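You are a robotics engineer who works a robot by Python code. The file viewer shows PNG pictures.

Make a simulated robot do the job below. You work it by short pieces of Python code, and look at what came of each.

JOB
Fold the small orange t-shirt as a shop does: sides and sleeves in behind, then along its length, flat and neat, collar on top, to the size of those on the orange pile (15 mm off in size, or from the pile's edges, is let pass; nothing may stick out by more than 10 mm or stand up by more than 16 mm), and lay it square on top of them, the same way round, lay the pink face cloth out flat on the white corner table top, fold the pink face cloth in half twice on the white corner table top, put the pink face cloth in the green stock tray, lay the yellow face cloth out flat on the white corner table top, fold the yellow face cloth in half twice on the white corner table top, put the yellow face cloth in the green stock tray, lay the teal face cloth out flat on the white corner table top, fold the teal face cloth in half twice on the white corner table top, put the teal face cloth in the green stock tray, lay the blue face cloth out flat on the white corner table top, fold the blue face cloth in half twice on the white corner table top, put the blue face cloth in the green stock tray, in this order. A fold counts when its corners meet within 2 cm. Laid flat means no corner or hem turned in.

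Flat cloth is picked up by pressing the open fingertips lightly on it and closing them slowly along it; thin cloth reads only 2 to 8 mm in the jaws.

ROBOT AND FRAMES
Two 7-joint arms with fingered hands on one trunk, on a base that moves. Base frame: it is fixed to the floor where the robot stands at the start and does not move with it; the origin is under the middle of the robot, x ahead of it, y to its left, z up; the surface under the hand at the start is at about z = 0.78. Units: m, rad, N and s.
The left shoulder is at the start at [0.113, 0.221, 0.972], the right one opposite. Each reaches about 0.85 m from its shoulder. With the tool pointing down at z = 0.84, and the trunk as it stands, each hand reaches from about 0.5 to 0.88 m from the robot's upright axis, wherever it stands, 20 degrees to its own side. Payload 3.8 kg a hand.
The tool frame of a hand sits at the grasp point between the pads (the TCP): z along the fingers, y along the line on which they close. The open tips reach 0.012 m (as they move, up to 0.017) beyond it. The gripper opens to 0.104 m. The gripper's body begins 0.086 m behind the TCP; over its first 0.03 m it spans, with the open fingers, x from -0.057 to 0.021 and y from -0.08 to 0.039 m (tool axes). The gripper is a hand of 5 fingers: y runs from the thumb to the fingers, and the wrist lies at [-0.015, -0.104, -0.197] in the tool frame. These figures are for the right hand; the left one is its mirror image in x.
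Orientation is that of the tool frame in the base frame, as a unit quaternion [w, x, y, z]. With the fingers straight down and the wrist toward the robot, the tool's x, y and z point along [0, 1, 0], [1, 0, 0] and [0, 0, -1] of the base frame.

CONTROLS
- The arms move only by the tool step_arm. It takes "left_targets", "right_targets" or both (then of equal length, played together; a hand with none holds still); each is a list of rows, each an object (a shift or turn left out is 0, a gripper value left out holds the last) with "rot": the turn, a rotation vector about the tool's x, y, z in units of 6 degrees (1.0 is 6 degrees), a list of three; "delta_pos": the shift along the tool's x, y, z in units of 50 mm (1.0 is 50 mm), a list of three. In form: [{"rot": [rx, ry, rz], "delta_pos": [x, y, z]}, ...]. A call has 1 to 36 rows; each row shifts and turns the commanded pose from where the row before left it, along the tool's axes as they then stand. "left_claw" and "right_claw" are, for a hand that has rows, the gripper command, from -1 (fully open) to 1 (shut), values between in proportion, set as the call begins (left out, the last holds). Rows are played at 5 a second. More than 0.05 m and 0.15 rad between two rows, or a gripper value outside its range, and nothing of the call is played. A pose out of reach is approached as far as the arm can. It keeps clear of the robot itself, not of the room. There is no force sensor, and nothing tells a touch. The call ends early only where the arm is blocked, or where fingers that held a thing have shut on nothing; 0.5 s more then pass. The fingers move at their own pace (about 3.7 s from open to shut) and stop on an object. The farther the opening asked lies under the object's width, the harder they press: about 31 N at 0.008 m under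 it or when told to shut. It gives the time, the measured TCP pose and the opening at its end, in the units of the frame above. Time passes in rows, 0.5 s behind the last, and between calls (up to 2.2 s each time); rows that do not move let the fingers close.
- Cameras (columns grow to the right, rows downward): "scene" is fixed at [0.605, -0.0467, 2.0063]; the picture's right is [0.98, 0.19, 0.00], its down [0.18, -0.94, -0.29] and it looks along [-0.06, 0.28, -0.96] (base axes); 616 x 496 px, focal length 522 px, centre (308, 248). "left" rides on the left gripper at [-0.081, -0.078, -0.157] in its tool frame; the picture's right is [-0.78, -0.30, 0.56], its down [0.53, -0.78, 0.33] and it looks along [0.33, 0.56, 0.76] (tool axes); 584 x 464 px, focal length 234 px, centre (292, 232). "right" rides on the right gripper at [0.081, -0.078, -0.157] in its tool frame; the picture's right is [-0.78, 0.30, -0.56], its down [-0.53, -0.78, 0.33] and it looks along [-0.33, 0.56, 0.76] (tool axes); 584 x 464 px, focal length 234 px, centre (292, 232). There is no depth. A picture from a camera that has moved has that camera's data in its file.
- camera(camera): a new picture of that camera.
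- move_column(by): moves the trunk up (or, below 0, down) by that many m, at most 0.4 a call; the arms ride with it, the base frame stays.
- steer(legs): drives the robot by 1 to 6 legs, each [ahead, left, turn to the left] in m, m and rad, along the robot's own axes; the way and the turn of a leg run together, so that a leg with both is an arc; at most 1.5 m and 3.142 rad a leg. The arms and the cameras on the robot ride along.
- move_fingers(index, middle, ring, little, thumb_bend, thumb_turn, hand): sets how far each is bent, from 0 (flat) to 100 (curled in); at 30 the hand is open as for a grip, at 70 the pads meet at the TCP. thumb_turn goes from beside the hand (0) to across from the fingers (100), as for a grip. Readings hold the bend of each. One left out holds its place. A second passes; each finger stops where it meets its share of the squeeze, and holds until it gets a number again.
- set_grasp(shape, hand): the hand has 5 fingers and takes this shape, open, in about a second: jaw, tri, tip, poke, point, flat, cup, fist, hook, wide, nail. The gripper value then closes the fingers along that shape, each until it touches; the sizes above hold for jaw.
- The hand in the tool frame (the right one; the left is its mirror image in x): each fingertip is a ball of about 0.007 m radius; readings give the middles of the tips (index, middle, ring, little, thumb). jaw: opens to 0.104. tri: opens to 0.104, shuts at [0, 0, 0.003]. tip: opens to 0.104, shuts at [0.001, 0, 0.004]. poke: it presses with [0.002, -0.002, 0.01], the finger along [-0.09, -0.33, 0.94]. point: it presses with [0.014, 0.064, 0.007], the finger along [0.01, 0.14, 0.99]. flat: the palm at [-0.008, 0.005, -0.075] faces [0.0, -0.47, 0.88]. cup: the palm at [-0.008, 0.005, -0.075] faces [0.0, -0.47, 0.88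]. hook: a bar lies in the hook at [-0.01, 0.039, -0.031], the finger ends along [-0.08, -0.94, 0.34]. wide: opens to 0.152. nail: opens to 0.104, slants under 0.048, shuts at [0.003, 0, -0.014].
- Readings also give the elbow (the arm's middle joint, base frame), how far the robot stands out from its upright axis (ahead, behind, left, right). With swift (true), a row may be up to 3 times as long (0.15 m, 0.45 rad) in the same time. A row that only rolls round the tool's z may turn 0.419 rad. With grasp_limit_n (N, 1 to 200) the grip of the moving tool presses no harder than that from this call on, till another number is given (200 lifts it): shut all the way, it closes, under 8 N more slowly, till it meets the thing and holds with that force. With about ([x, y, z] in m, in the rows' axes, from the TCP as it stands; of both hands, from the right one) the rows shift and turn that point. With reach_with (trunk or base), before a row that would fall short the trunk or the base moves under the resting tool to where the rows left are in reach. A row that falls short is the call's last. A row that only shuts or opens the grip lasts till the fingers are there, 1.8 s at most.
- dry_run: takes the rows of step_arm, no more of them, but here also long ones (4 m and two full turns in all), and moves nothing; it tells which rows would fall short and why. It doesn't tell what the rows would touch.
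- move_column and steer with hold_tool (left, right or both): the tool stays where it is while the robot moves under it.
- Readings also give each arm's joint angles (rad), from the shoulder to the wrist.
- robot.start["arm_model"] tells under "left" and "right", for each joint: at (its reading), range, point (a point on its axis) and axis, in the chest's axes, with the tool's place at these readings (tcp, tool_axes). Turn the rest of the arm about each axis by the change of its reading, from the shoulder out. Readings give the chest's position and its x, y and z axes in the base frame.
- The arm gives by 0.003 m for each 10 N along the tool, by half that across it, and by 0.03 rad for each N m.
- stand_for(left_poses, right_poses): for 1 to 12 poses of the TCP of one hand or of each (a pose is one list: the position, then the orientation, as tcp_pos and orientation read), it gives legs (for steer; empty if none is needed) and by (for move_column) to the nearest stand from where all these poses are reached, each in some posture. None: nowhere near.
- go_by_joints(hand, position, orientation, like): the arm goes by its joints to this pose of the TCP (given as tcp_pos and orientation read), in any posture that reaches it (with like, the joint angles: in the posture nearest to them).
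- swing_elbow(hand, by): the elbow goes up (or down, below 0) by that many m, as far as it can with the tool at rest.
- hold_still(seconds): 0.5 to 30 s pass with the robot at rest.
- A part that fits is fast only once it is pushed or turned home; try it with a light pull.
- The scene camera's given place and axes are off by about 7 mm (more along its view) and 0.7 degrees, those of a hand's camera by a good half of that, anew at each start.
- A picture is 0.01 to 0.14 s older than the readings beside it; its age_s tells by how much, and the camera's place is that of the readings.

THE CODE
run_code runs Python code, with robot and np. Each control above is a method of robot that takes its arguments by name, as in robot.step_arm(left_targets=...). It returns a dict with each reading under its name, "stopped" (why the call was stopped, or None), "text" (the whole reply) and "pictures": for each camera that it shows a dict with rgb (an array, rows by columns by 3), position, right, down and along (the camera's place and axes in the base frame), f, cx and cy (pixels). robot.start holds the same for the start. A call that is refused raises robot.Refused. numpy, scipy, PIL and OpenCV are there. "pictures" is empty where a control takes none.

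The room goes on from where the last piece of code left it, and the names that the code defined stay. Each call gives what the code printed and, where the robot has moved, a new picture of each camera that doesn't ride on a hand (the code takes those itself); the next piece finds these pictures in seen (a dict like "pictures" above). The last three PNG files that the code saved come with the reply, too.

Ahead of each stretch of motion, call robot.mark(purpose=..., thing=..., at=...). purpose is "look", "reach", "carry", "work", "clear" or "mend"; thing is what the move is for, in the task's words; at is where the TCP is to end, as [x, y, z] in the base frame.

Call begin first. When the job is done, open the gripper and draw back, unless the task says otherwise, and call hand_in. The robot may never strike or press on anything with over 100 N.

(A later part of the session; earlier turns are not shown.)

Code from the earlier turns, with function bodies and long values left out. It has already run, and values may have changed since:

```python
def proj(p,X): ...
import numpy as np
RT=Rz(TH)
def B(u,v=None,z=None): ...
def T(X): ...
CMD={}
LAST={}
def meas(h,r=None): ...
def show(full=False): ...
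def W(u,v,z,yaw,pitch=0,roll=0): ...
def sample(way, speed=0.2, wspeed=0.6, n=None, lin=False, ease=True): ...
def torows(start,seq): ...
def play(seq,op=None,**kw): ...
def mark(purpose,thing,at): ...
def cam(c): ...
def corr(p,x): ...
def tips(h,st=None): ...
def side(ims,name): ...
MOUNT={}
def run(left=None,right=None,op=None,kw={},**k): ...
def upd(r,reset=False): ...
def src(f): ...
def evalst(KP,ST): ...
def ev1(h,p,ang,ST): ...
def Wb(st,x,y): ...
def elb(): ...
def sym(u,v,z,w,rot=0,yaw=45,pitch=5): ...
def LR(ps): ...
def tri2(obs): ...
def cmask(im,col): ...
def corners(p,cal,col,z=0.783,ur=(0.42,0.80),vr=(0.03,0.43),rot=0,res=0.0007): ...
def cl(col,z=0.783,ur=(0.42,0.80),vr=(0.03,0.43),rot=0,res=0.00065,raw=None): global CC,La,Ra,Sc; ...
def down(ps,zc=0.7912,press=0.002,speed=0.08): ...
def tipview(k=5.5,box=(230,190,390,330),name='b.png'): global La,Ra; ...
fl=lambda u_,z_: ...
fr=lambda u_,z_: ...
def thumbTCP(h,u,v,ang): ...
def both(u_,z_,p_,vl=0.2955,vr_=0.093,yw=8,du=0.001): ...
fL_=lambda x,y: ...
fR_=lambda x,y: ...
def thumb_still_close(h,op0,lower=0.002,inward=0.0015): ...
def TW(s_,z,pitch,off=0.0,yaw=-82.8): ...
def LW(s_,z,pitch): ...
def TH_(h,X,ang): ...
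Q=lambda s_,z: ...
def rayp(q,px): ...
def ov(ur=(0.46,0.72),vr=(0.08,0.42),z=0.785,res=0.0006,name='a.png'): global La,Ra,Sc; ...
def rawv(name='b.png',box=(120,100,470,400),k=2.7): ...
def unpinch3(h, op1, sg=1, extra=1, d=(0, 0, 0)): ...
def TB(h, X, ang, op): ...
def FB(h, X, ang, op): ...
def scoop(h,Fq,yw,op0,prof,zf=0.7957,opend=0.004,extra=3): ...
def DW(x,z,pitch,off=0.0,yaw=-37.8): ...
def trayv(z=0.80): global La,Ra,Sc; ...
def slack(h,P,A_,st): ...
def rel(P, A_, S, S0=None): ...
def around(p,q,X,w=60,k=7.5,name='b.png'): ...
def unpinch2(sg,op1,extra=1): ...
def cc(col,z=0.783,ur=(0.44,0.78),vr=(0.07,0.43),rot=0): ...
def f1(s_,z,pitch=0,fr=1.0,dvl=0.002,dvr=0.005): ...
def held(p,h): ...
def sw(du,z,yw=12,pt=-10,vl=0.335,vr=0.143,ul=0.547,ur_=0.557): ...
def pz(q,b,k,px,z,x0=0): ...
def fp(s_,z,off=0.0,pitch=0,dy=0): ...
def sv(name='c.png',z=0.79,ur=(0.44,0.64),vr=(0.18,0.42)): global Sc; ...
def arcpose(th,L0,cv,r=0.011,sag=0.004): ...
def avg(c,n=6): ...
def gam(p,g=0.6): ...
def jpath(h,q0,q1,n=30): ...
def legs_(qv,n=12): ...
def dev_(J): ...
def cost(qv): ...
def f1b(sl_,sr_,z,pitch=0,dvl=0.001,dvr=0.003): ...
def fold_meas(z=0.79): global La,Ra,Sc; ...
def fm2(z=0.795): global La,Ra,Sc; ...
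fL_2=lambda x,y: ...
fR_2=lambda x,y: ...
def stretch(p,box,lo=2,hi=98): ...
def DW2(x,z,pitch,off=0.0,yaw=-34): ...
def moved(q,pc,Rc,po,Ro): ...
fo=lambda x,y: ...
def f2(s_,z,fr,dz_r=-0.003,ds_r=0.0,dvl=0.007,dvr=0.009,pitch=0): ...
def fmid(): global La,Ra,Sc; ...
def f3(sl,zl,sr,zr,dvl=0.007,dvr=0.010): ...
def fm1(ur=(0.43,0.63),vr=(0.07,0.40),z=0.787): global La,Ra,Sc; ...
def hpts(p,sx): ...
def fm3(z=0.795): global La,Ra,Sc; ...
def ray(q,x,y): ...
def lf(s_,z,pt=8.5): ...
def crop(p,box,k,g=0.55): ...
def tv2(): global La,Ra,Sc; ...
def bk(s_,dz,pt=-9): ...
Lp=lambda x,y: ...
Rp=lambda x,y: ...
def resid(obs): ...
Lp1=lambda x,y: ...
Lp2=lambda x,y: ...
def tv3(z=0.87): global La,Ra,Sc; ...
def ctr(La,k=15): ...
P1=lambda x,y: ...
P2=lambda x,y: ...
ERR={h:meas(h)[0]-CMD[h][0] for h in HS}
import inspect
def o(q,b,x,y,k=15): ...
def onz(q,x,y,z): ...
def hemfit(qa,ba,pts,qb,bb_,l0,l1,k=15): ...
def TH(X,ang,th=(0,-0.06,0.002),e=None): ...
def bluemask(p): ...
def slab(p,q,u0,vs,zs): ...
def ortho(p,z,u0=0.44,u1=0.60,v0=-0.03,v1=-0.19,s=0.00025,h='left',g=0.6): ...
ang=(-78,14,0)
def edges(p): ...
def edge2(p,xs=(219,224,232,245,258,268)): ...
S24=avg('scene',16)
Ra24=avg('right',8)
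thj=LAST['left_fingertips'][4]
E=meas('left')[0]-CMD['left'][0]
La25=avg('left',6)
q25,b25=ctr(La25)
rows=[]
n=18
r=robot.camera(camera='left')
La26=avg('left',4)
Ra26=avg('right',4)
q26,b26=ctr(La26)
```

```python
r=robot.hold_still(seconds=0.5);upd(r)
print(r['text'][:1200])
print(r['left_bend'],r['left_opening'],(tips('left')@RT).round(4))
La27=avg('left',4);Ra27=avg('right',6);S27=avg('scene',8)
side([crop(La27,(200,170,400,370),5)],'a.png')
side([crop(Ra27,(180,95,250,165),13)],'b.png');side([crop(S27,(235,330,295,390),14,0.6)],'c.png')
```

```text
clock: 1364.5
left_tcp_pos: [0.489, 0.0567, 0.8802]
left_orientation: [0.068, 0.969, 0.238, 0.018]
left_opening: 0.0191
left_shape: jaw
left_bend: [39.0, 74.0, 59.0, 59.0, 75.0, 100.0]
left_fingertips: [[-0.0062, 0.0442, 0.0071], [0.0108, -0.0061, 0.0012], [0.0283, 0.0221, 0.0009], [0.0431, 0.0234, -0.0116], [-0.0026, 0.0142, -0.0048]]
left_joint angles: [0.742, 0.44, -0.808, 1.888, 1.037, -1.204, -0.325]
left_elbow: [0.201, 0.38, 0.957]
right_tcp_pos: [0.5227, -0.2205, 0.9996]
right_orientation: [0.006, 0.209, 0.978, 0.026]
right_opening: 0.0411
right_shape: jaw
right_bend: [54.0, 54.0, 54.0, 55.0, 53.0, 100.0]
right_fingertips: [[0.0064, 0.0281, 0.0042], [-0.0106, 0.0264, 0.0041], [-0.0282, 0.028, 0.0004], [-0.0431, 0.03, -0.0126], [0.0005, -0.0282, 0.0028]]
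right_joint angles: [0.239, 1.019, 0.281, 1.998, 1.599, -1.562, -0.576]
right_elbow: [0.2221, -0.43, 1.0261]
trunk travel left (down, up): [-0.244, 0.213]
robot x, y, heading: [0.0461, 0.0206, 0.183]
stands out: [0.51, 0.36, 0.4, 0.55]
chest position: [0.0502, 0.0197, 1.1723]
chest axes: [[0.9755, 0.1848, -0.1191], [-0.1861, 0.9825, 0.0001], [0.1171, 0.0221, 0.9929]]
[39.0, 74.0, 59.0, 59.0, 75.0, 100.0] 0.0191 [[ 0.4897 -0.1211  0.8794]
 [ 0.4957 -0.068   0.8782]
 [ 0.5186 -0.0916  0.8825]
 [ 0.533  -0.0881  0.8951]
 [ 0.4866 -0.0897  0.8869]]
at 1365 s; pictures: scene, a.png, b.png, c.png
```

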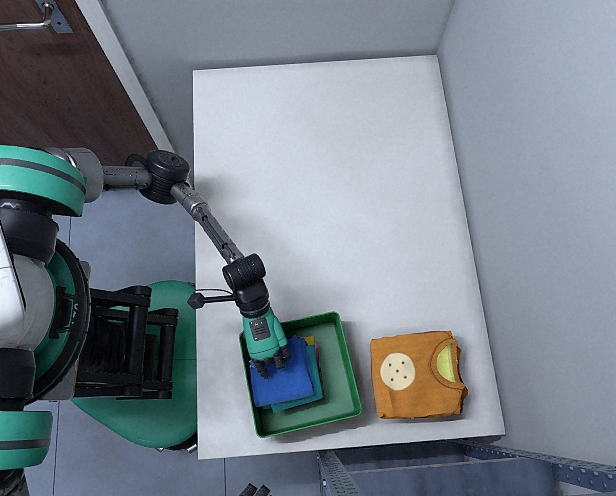

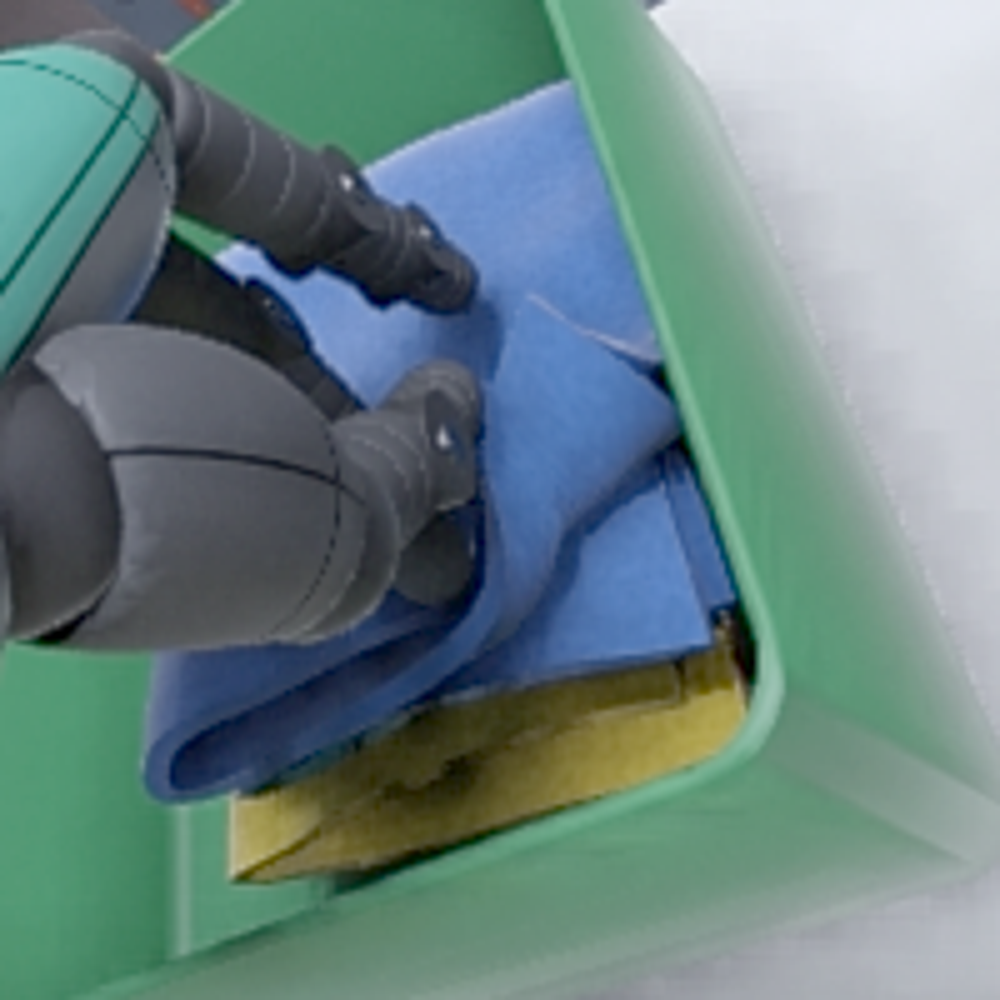

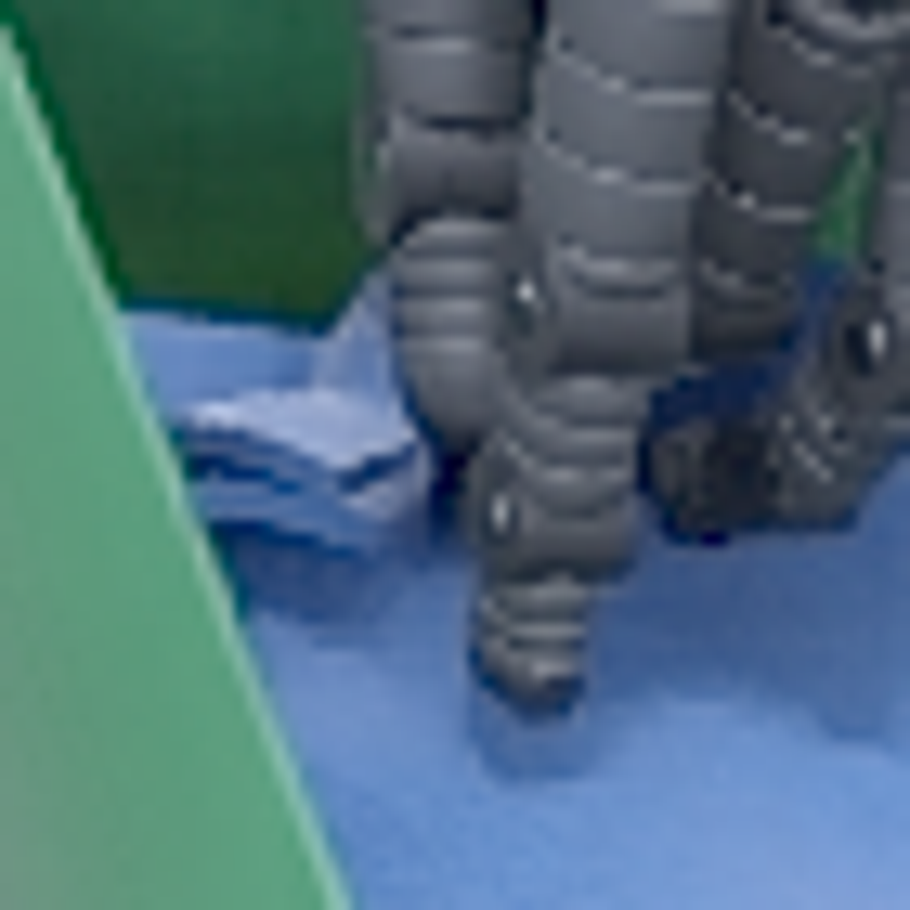

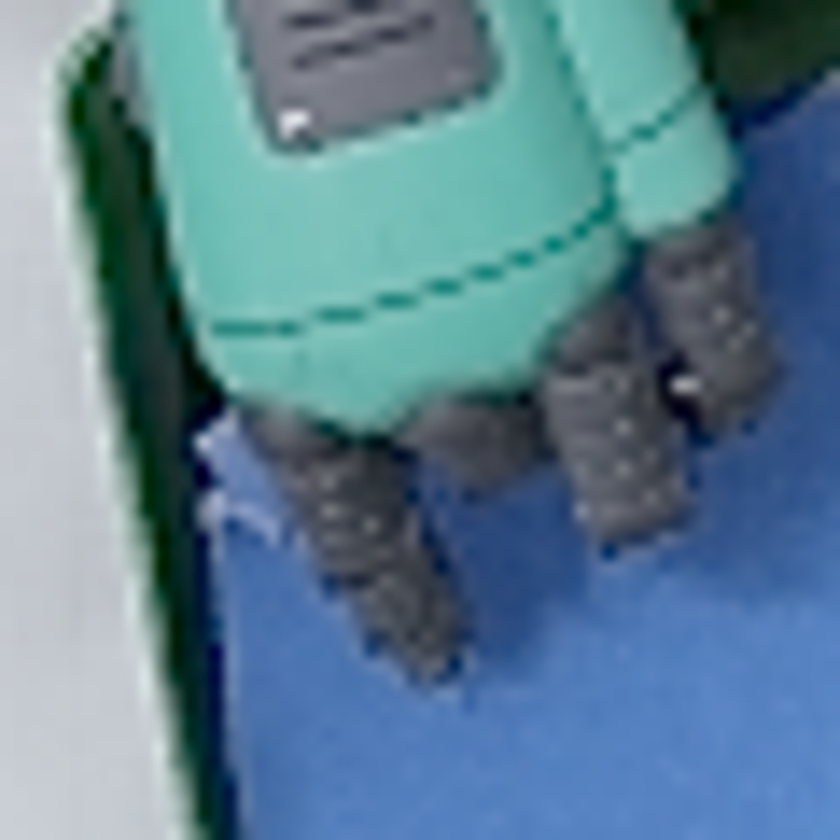

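```python
mark('mend','blue face cloth',W(0.497,-0.072,0.915,-78,8))
r=run(left=[W(0.491,-0.073,0.892,-78,8),W(0.497,-0.072,0.915,-78,8)],speed=0.03)
print(r['left_bend'],r['left_opening'],(tips('left')@RT).round(4))
La28=avg('left',4);Ra28=avg('right',6);S28=avg('scene',8)
q28,b28=ctr(La28);side([crop(La28,(b28[0]-70,b28[1]-70,b28[2]+30,b28[3]+20),6.5)],'a.png')
side([crop(Ra28,(180,95,250,165),13)],'b.png')
```

```text
EXTRA {'stopped in row 6 (left hand)': 'the held thing left the tool; the commanded pose is now the measured one'}
STOPPED: stopped in row 6 (left hand): the held thing left the tool; the commanded pose is now the measured one
left T [ 0.4965 -0.0732  0.909 ] ypr [-77.9   8.1   0. ] err [0. 0. 0.] open 0.0154 elb [0.31 0.31 0.97] q [ 0.8   0.43 -0.78  1.88  1.08 -1.26 -0.31]
right T [ 0.4449 -0.3522  0.9995] ypr [50.4  3.1 -0. ] err [0. 0. 0.] open 0.0411 elb [ 0.1  -0.47  1.03] q [ 0.24  1.02  0.28  2.    1.6  -1.56 -0.58]
Traceback (most recent call last):
  File "code609", line 2, in <module>
    r=run(left=[W(0.491,-0.073,0.892,-78,8),W(0.497,-0.072,0.915,-78,8)],speed=0.03)
  File "code29", line 8, in run
    if r.get('stopped'): show();raise Exception('stopped')
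                         ~~~~^^
TypeError: unsupported operand type(s) for -: 'float' and 'function'
at 1366 s; pictures: scene
```

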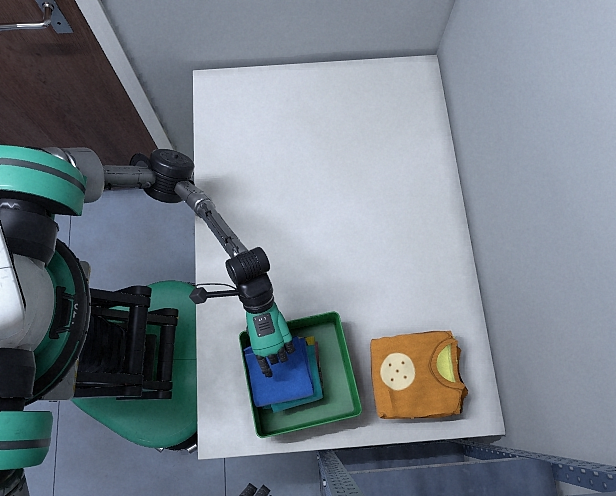

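```python
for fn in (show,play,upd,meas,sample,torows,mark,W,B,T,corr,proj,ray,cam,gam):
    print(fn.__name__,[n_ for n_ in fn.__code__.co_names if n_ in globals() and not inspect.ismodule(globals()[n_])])
print(LAST['left_bend'],LAST['left_opening'],(tips('left')@RT).round(4),T(CMD['left'][0]))
La28=avg('left',4);Ra28=avg('right',6);S28=avg('scene',8)
q28,b28=ctr(La28);side([crop(La28,(b28[0]-70,b28[1]-70,b28[2]+30,b28[3]+20),6.5)],'a.png')
side([crop(Ra28,(180,95,250,165),13)],'b.png')
```

```text
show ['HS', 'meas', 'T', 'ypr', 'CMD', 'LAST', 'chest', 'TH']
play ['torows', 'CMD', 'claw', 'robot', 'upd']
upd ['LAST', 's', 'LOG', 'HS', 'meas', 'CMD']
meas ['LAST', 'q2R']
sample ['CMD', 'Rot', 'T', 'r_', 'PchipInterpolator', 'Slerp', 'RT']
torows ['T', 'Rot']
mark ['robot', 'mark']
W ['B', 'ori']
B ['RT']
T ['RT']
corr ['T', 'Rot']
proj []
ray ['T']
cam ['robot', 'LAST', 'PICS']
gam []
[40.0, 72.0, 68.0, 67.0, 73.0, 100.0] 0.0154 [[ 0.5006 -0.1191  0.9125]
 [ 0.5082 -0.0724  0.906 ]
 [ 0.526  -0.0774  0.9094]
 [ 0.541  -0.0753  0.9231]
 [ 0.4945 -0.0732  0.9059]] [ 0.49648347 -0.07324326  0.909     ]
at 1367 s; pictures: a.png, b.png
```

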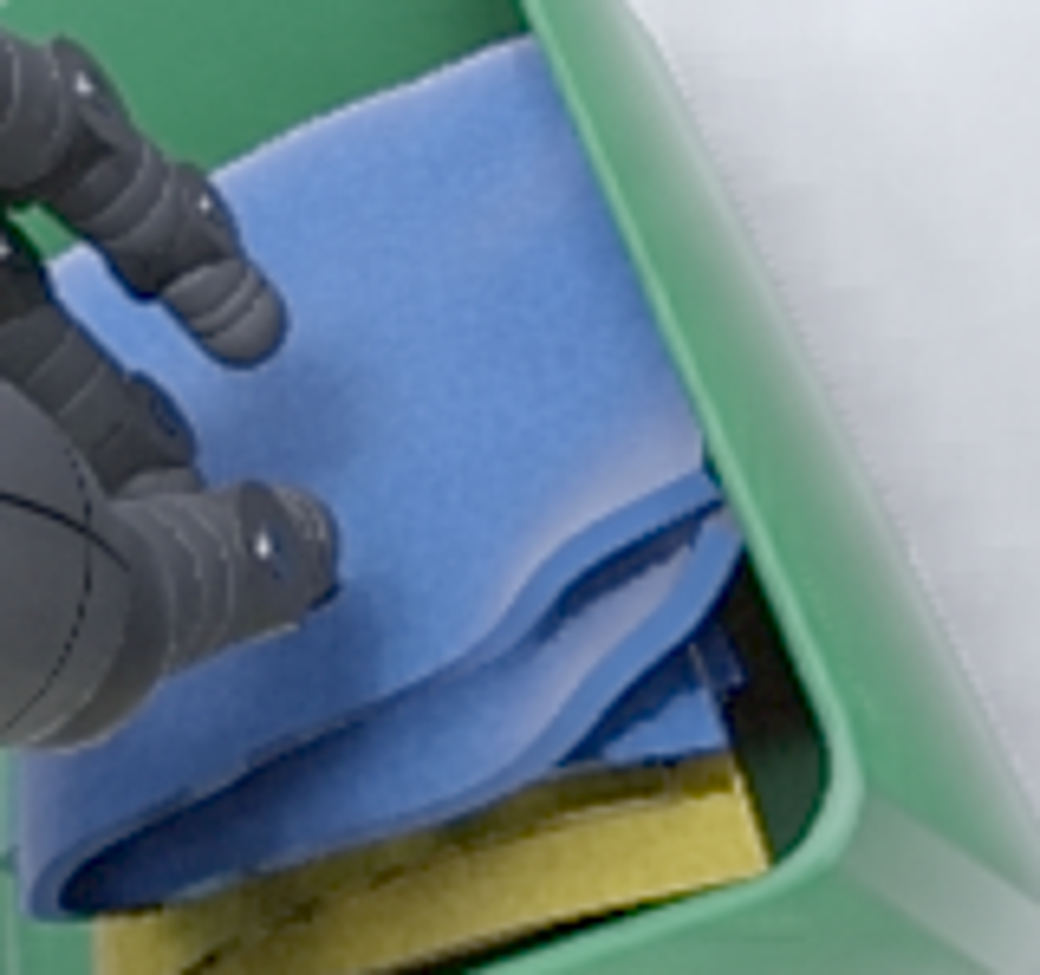

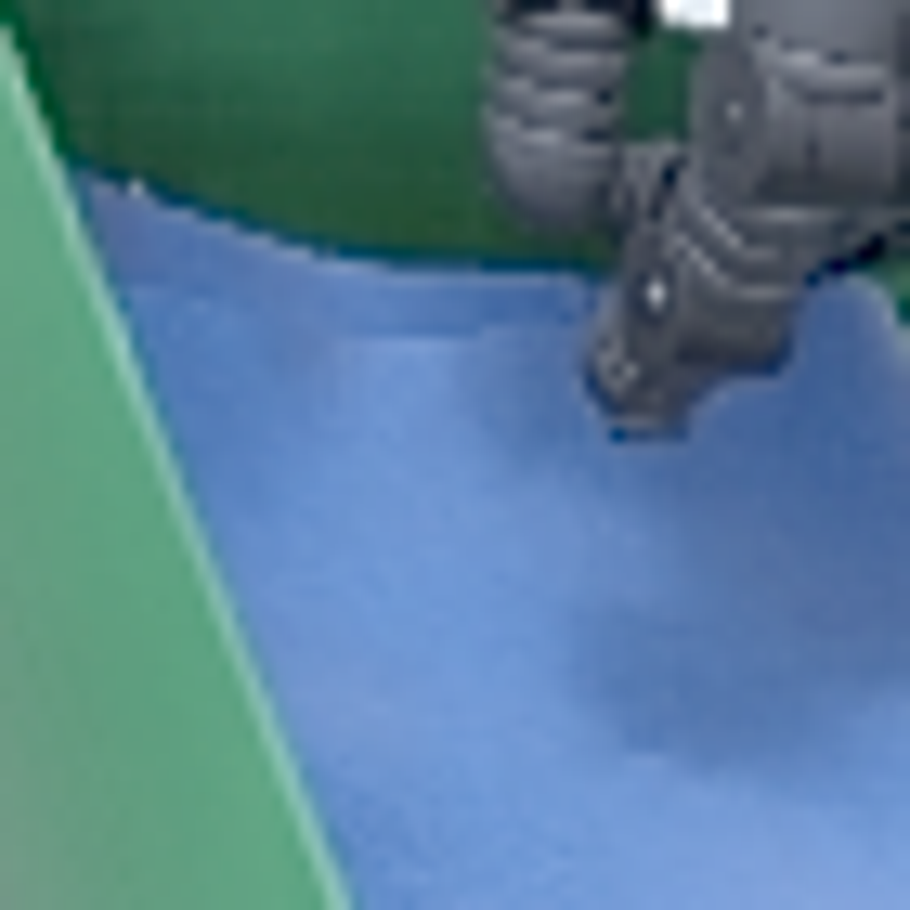

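```python
THB=TH
users=[k for k,v in globals().items() if inspect.isfunction(v) and 'TH' in v.__code__.co_names]
print(users)
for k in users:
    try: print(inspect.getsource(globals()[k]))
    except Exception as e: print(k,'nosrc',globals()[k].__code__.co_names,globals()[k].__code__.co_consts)
side([crop(S24,(238,330,274,366),18,0.6),crop(S28,(238,330,274,366),18,0.6)],'a.png')
side([ortho(La28,0.852,0.44,0.60,-0.02,-0.10,0.00016)],'b.png')
side([crop(Ra24,(180,100,300,220),6),crop(Ra28,(180,100,300,220),6)],'c.png');print(T(np.array(q28['position'])))
```

```text
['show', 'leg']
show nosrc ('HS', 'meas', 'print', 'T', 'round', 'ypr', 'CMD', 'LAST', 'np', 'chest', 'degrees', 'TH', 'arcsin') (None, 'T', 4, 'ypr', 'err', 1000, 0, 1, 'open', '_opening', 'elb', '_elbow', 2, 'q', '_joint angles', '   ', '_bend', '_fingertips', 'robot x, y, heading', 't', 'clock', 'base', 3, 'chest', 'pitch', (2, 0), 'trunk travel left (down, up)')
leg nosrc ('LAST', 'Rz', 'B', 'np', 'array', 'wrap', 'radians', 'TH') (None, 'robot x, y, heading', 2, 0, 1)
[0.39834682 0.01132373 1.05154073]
at 1367 s; pictures: a.png, b.png, c.png
```

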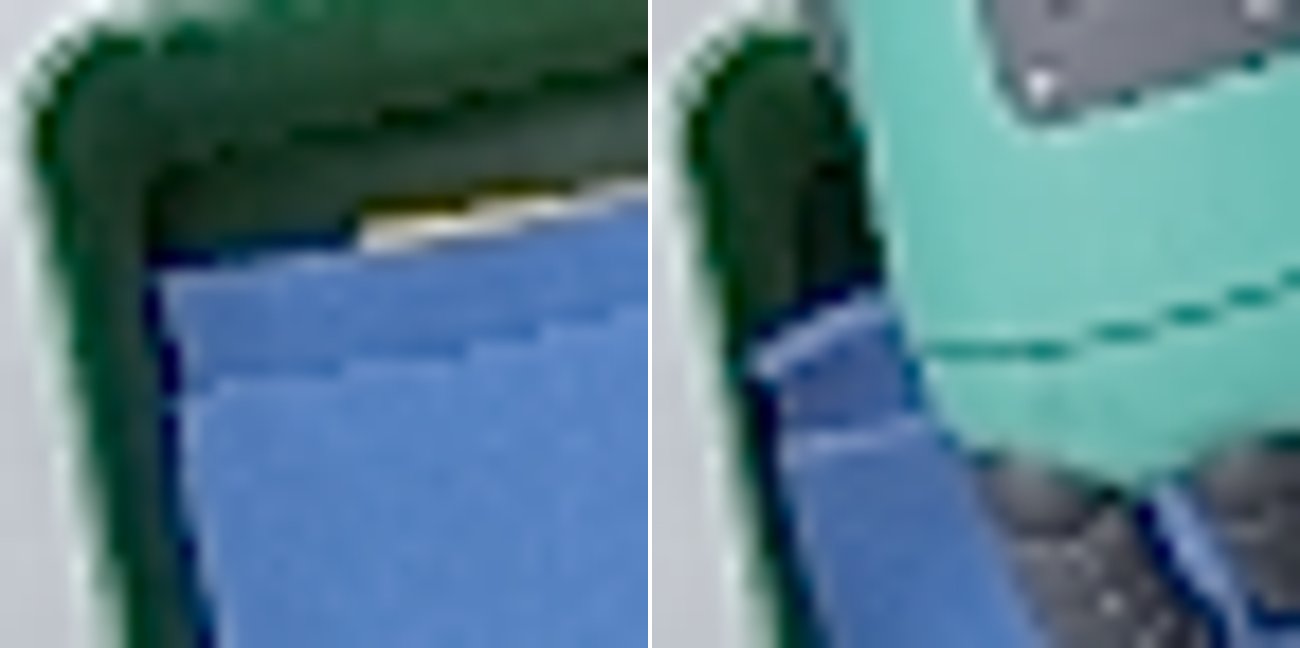

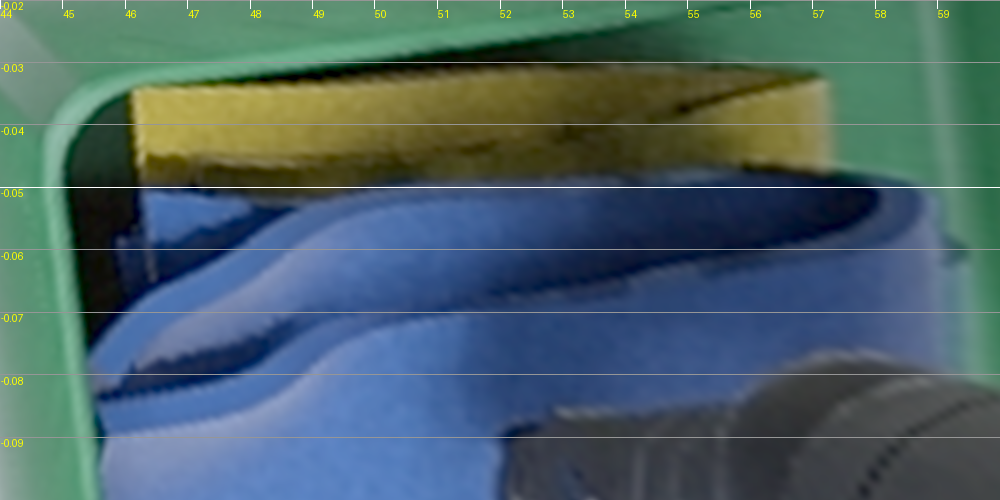

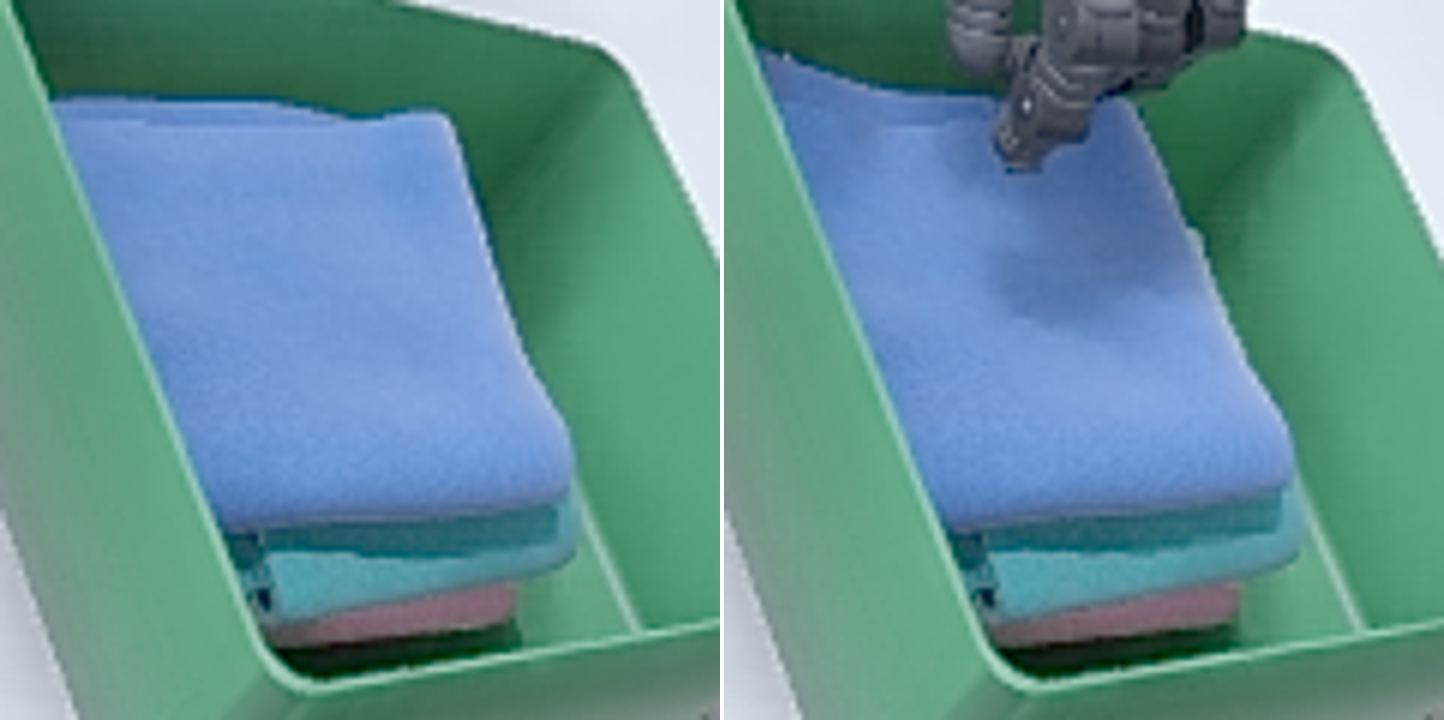

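```python
TH=np.radians(15.5)
mark('mend','blue face cloth',W(0.487,-0.078,0.882,-78,6))
def thb(op): return (0,-(op/2+0.0075),0.0028)
E=np.array(ERR['left'])
tg=THB((0.484,-0.039,0.897),(-78,14,0),thb(0.072),E)
rows=sample({'left':[tg]},speed=0.02)['left'];print(len(rows))
rows=rows+[rows[-1]]*max(0,12-len(rows))
r=play({'left':rows},{'left':0.072})
print(r['stopped'],r['left_bend'],r['left_opening'],r['left_fingertips'],(tips('left')@RT).round(4)[[0,1,4]])
La29=avg('left',4);Ra29=avg('right',4)
q29,b29=ctr(La29);side([crop(La29,(b29[0]-100,b29[1]-120,b29[2]+30,b29[3]+20),5)],'a.png');side([crop(Ra29,(180,60,300,180),7)],'b.png')
```

```text
3
None [43.0, 43.0, 43.0, 42.0, 42.0, 99.0] 0.072 [[-0.0059, 0.043, 0.004], [0.011, 0.0426, 0.0039], [0.028, 0.0428, 0.0009], [0.043, 0.045, -0.0121], [0.0, -0.0439, 0.003]] [[ 0.4944 -0.1214  0.9181]
 [ 0.5108 -0.1175  0.9181]
 [ 0.4824 -0.0374  0.8983]]
at 1370 s; pictures: scene, a.png, b.png
```

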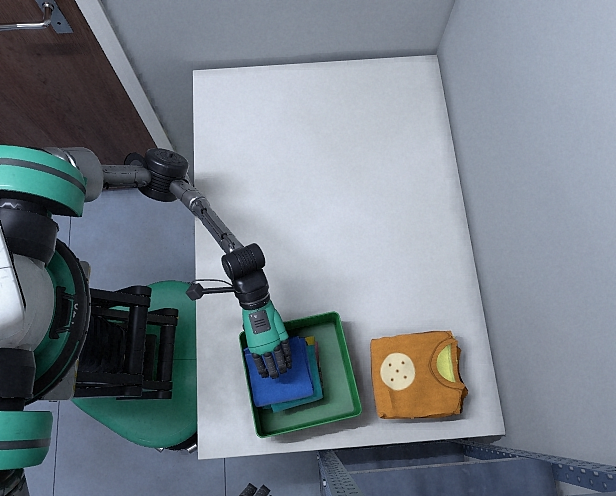

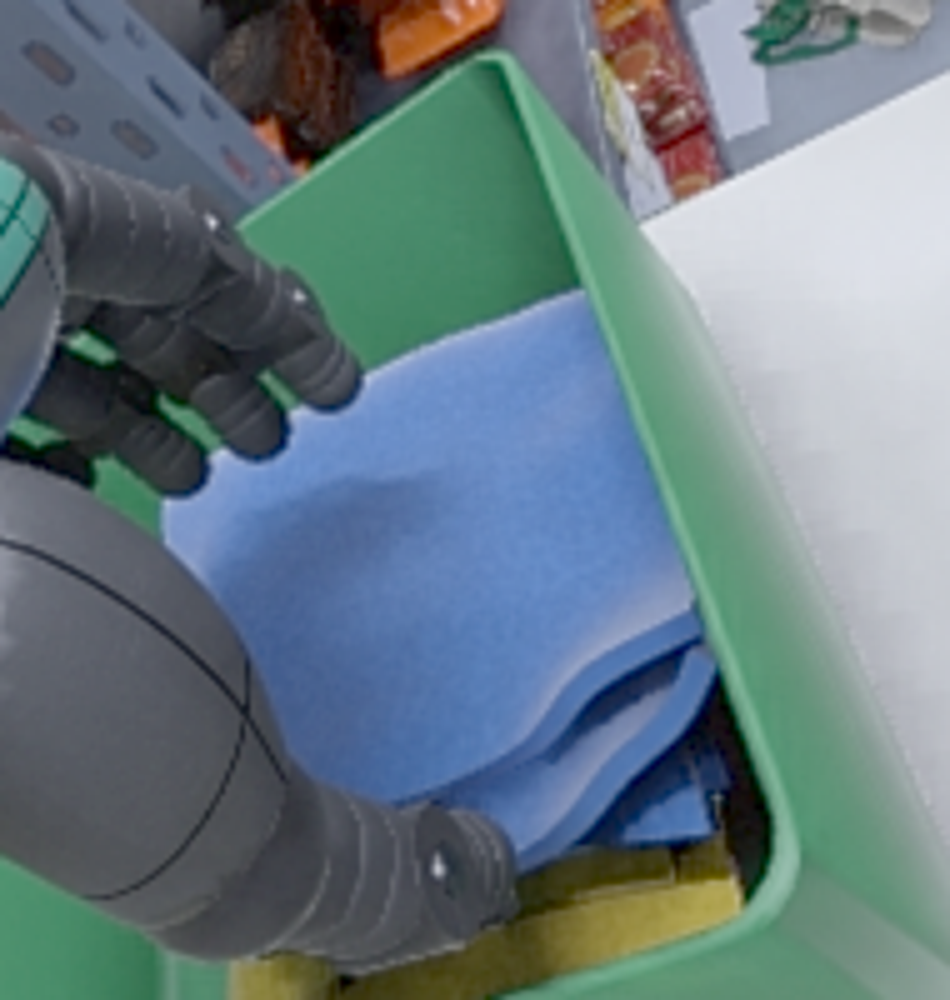

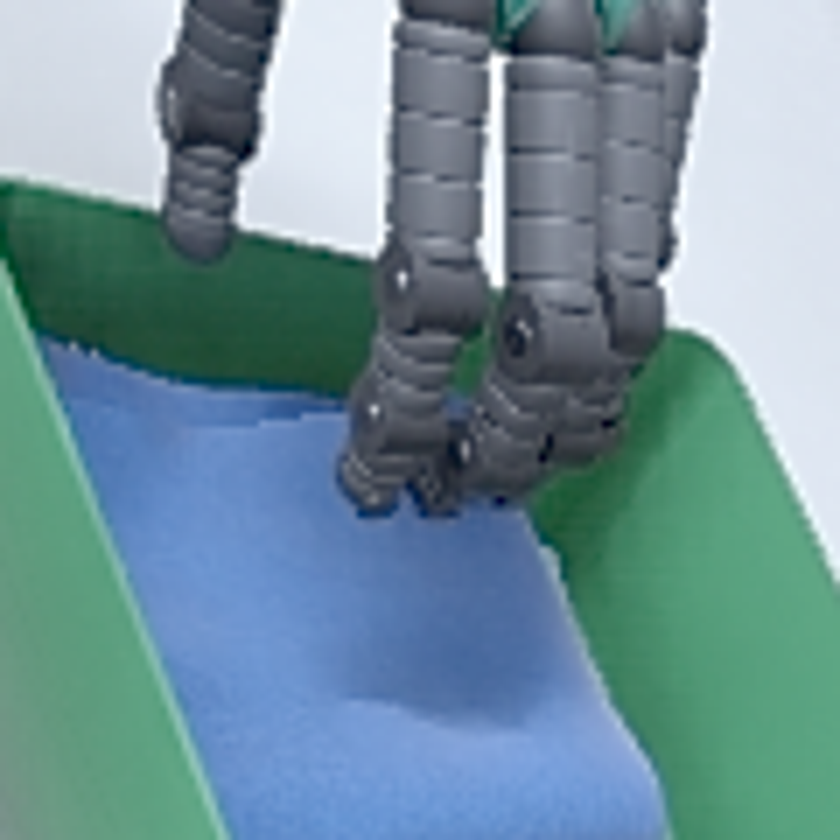

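```python
E=meas('left')[0]-CMD['left'][0];thj=LAST['left_fingertips'][4];a2=(-78,10,0)
r=run(left=[THB((0.480,-0.0412,0.884),a2,thj,E),THB((0.479,-0.0415,0.8655),a2,thj,E)],speed=0.04)
print((tips('left')@RT).round(4)[[0,1,4]])
r=run(left=[THB((0.4795,-0.046,0.8665),a2,thj,E),THB((0.480,-0.050,0.871),a2,thj,E),THB((0.481,-0.055,0.8745),a2,thj,E)],speed=0.016)
rows=[]
for i in range(7):
    op=max(0.04,0.072-0.0056*(i+1));f=min(1,(i+1)/6)
    rows.append(THB((0.481+0.002*f,-0.055-0.011*f,0.8745+0.0015*f),a2,thb(op),E))
r=play({'left':rows},{'left':0.04})
print(r['stopped'],r['left_bend'],r['left_opening'],(tips('left')@RT).round(4)[[0,1,2,4]])
La30=avg('left',1);Ra30=avg('right',3)
q30,b30=ctr(La30);side([crop(La30,(b30[0]-80,b30[1]-80,b30[2]+30,b30[3]+20),6)],'a.png');side([crop(Ra30,(180,80,300,200),7)],'b.png')
```

```text
[[ 0.4906 -0.1268  0.8795]
 [ 0.507  -0.1229  0.8795]
 [ 0.4785 -0.0417  0.8653]]
None [55.0, 55.0, 54.0, 55.0, 56.0, 100.0] 0.0389 [[ 0.4875 -0.1201  0.8844]
 [ 0.5044 -0.1172  0.8851]
 [ 0.5211 -0.113   0.8882]
 [ 0.4822 -0.0653  0.876 ]]
at 1375 s; pictures: scene, a.png, b.png
```

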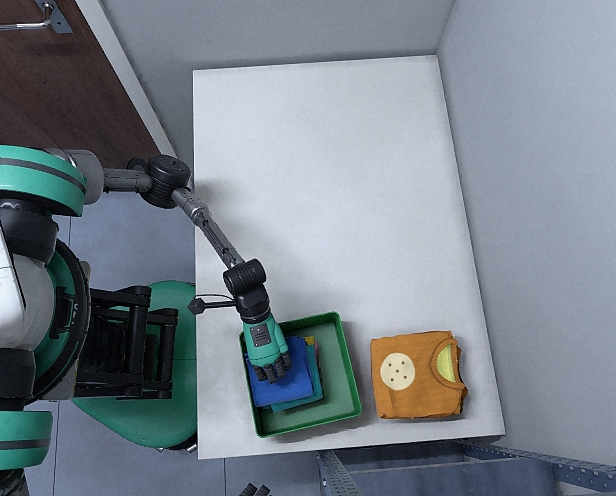

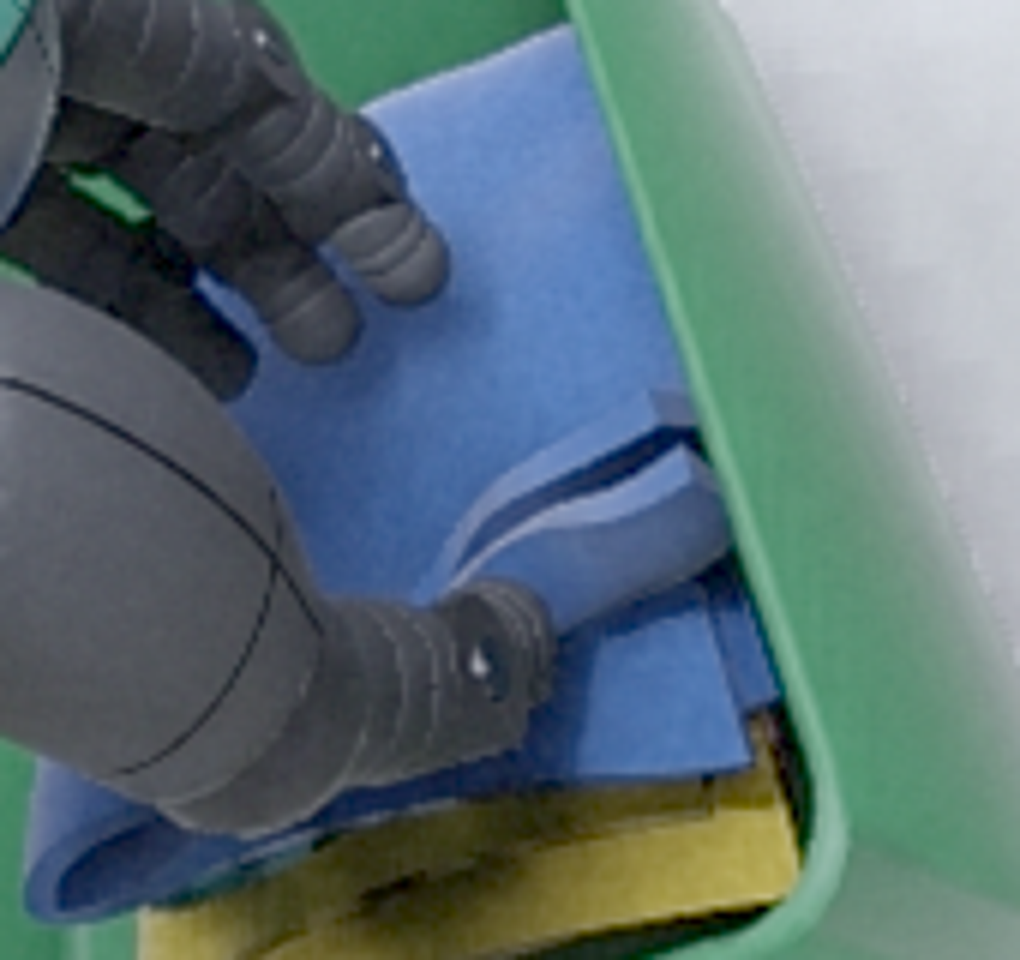

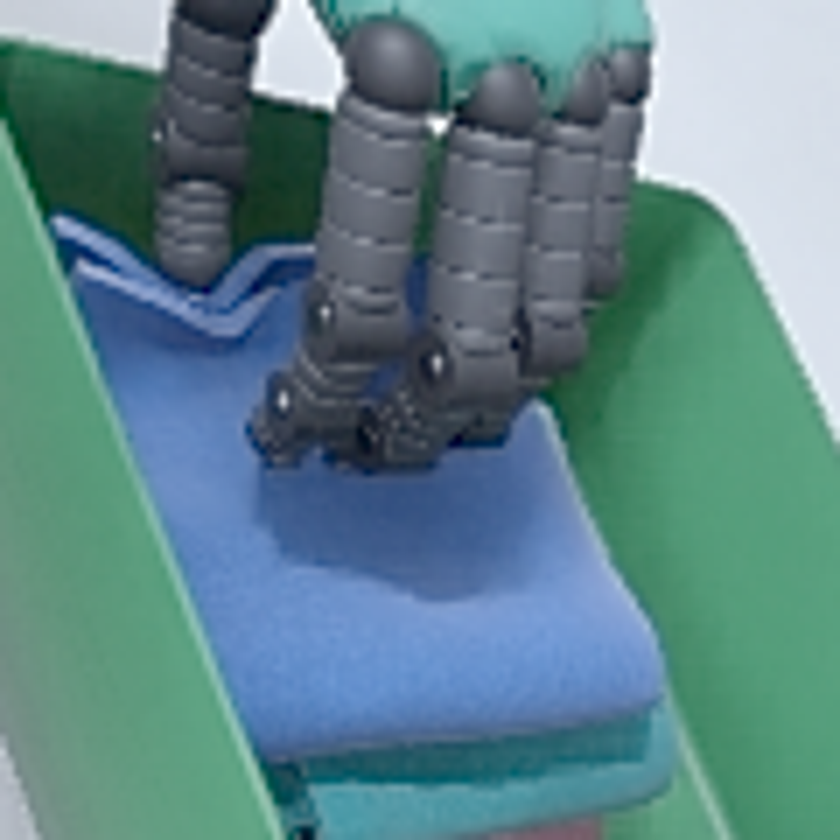

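```python
qr30=corr(Ra30,MOUNT['right']);tp=tips('left')
for i in (4,0,1):
    print(i,((np.array(proj(qr30,tp[i]))[:2]-[180,80]+0.5)*7).round(),((np.array(proj(q30,tp[i]))[:2]-[b30[0]-80,b30[1]-80]+0.5)*6).round())
bl=(b30[0]-80,b30[1]-80)
dx=np.array([192,252])-(np.array(proj(qr30,tp[4]))[:2]-[180,80]+0.5)*7;print(dx)
for nm,l,r2 in [('L3 at thumb',(470,572),(212,305)),('L4 at thumb',(440,562),(225,335)),('L3 tip',(683,447),(58,218)),('L4 tip',(652,395),(78,266))]:
    print(nm,resid([o(q30,bl,*l,6),o(qr30,(180,80),r2[0]-dx[0],r2[1]-dx[1],7)]))
side([ortho(La30,0.852,0.44,0.60,-0.02,-0.10,0.00016)],'b.png')
side([crop(Ra24,(205,165,285,215),9),crop(Ra30,(205,165,285,215),9)],'c.png')
```

```text
4 [219. 263.] [496. 632.]
0 [307. 442.] [410. 261.]
1 [377. 442.] [318. 315.]
[-27.23854365 -11.19496091]
L3 at thumb (array([ 0.48682446, -0.07567953,  0.87252572]), [0.0009597824578399362, 0.0009597824578401448])
L4 at thumb (array([ 0.49177666, -0.07964914,  0.86941249]), [0.002619166343447006, 0.0026191663434471306])
L3 tip (array([ 0.44845083, -0.07608849,  0.88621754]), [0.0001796767722513305, 0.00017967677225182058])
L4 tip (array([ 0.45193554, -0.08525627,  0.88375993]), [0.0006357460458458566, 0.0006357460458457006])
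at 1375 s; pictures: b.png, c.png
```

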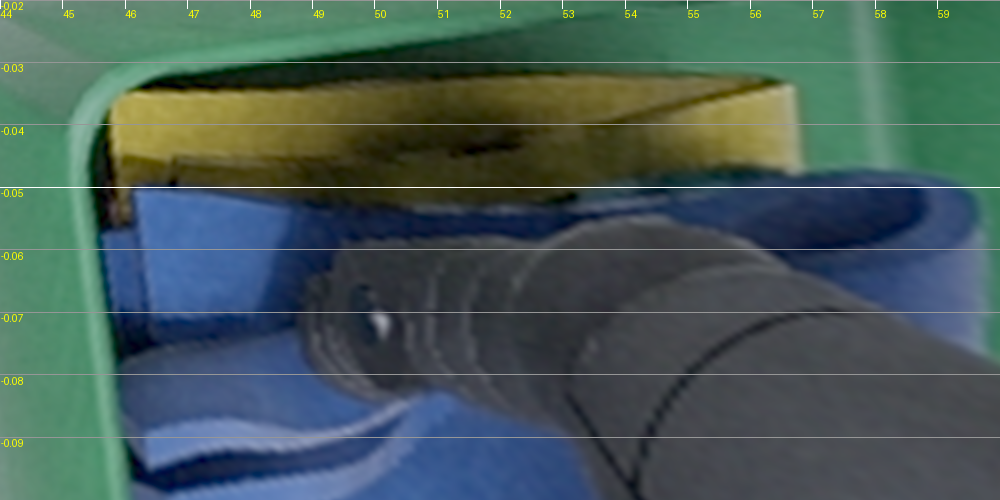

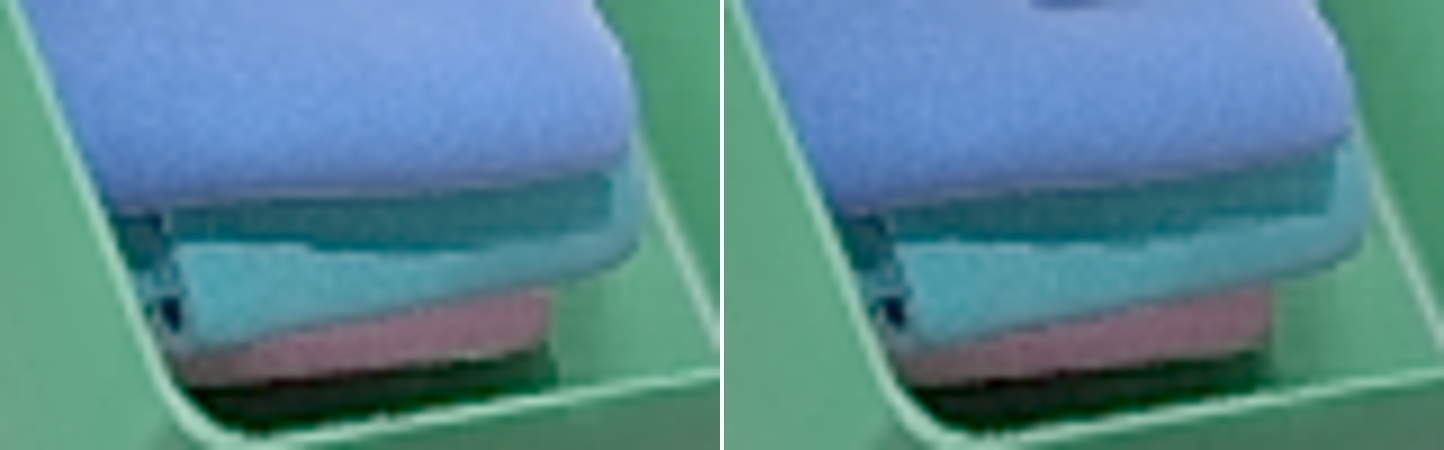

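```python
thj=LAST['left_fingertips'][4];E=meas('left')[0]-CMD['left'][0]
r=run(left=[THB((0.481,-0.058,0.873),(-78,9,0),thj,E),THB((0.474,-0.056,0.8685),(-78,8,0),thj,E),THB((0.472,-0.061,0.869),(-78,7,0),thj,E)],speed=0.018)
print(r['stopped'],r['left_bend'],r['left_opening'],(tips('left')@RT).round(4)[[0,1,2,4]])
La31=avg('left',3);Ra31=avg('right',3)
q31,b31=ctr(La31);side([crop(La31,(b31[0]-80,b31[1]-80,b31[2]+30,b31[3]+20),6)],'a.png');side([crop(Ra31,(180,80,300,200),7)],'b.png')
```

```text
None [55.0, 55.0, 54.0, 55.0, 56.0, 100.0] 0.0389 [[ 0.4771 -0.116   0.8744]
 [ 0.494  -0.1131  0.8751]
 [ 0.5108 -0.1091  0.8781]
 [ 0.4718 -0.0609  0.8688]]
at 1376 s; pictures: scene, a.png, b.png
```

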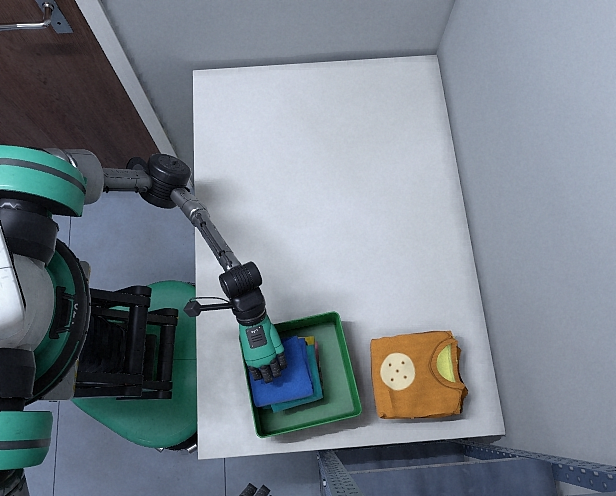

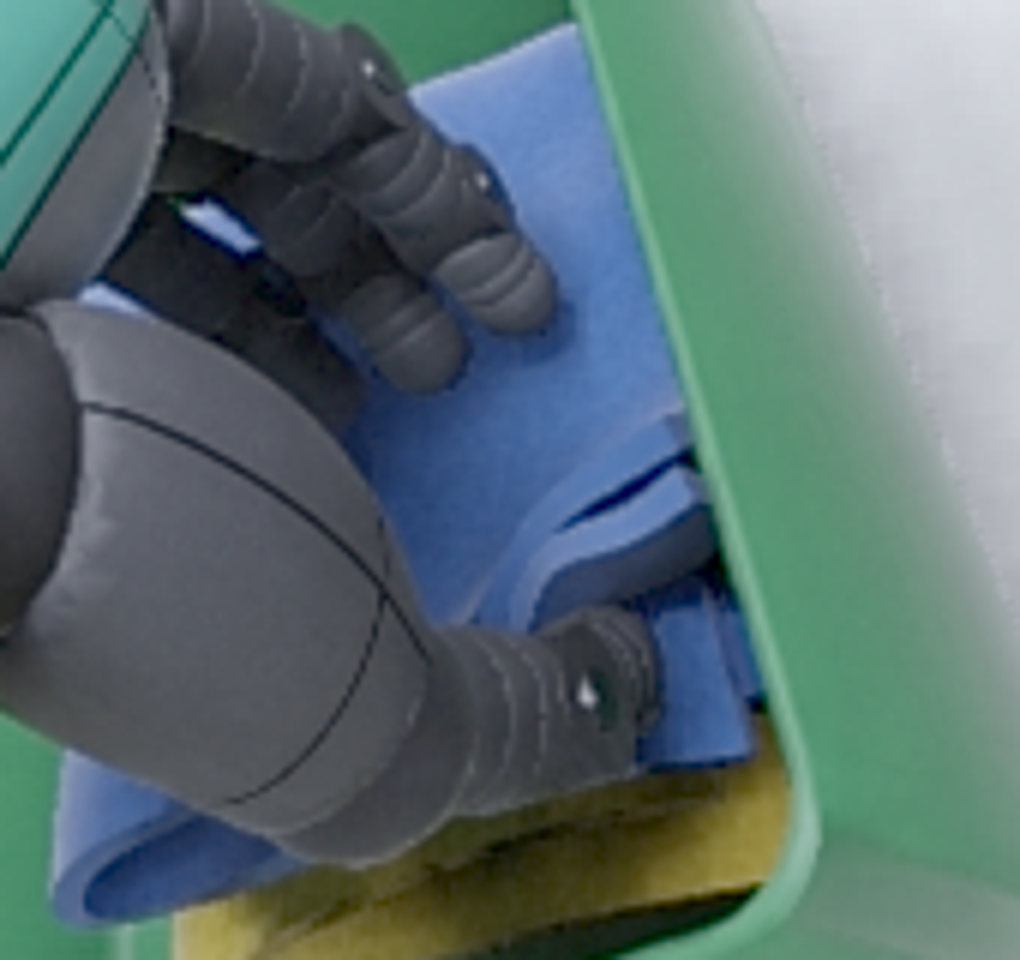

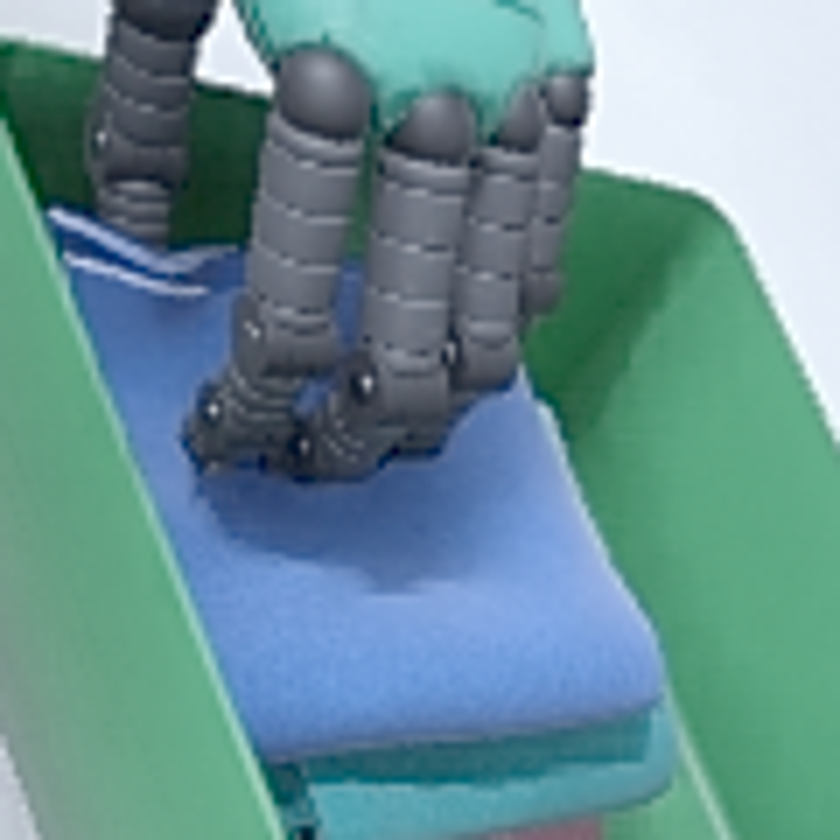

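```python
rows=[]
for i in range(10):
    op=max(0.006,0.039-0.0056*(i+1));f=min(1,(i+1)/5)
    rows.append(THB((0.472+0.001*f,-0.061-0.003*f,0.869+0.003*f),(-78,7,0),thb(op),E))
r=play({'left':rows},{'left':0},grasp_limit_n=15)
print(r['stopped'],r['left_bend'],r['left_opening'],(tips('left')@RT).round(4)[[0,1,2,4]],T(CMD['left'][0]))
La32=avg('left',2);Ra32=avg('right',3)
q32,b32=ctr(La32);side([crop(La32,(b32[0]-80,b32[1]-80,b32[2]+30,b32[3]+20),6)],'a.png');side([crop(Ra32,(180,80,300,200),7)],'b.png');side([ortho(La32,0.852,0.44,0.62,-0.02,-0.10,0.00016)],'c.png')
```

```text
None [66.0, 69.0, 72.0, 72.0, 70.0, 100.0] 0.0 [[ 0.4688 -0.0815  0.872 ]
 [ 0.487  -0.0772  0.8707]
 [ 0.5033 -0.0673  0.8757]
 [ 0.4745 -0.0658  0.8704]] [ 0.47536905 -0.07406799  0.87543197]
at 1379 s; pictures: scene, a.png, b.png, c.png
```

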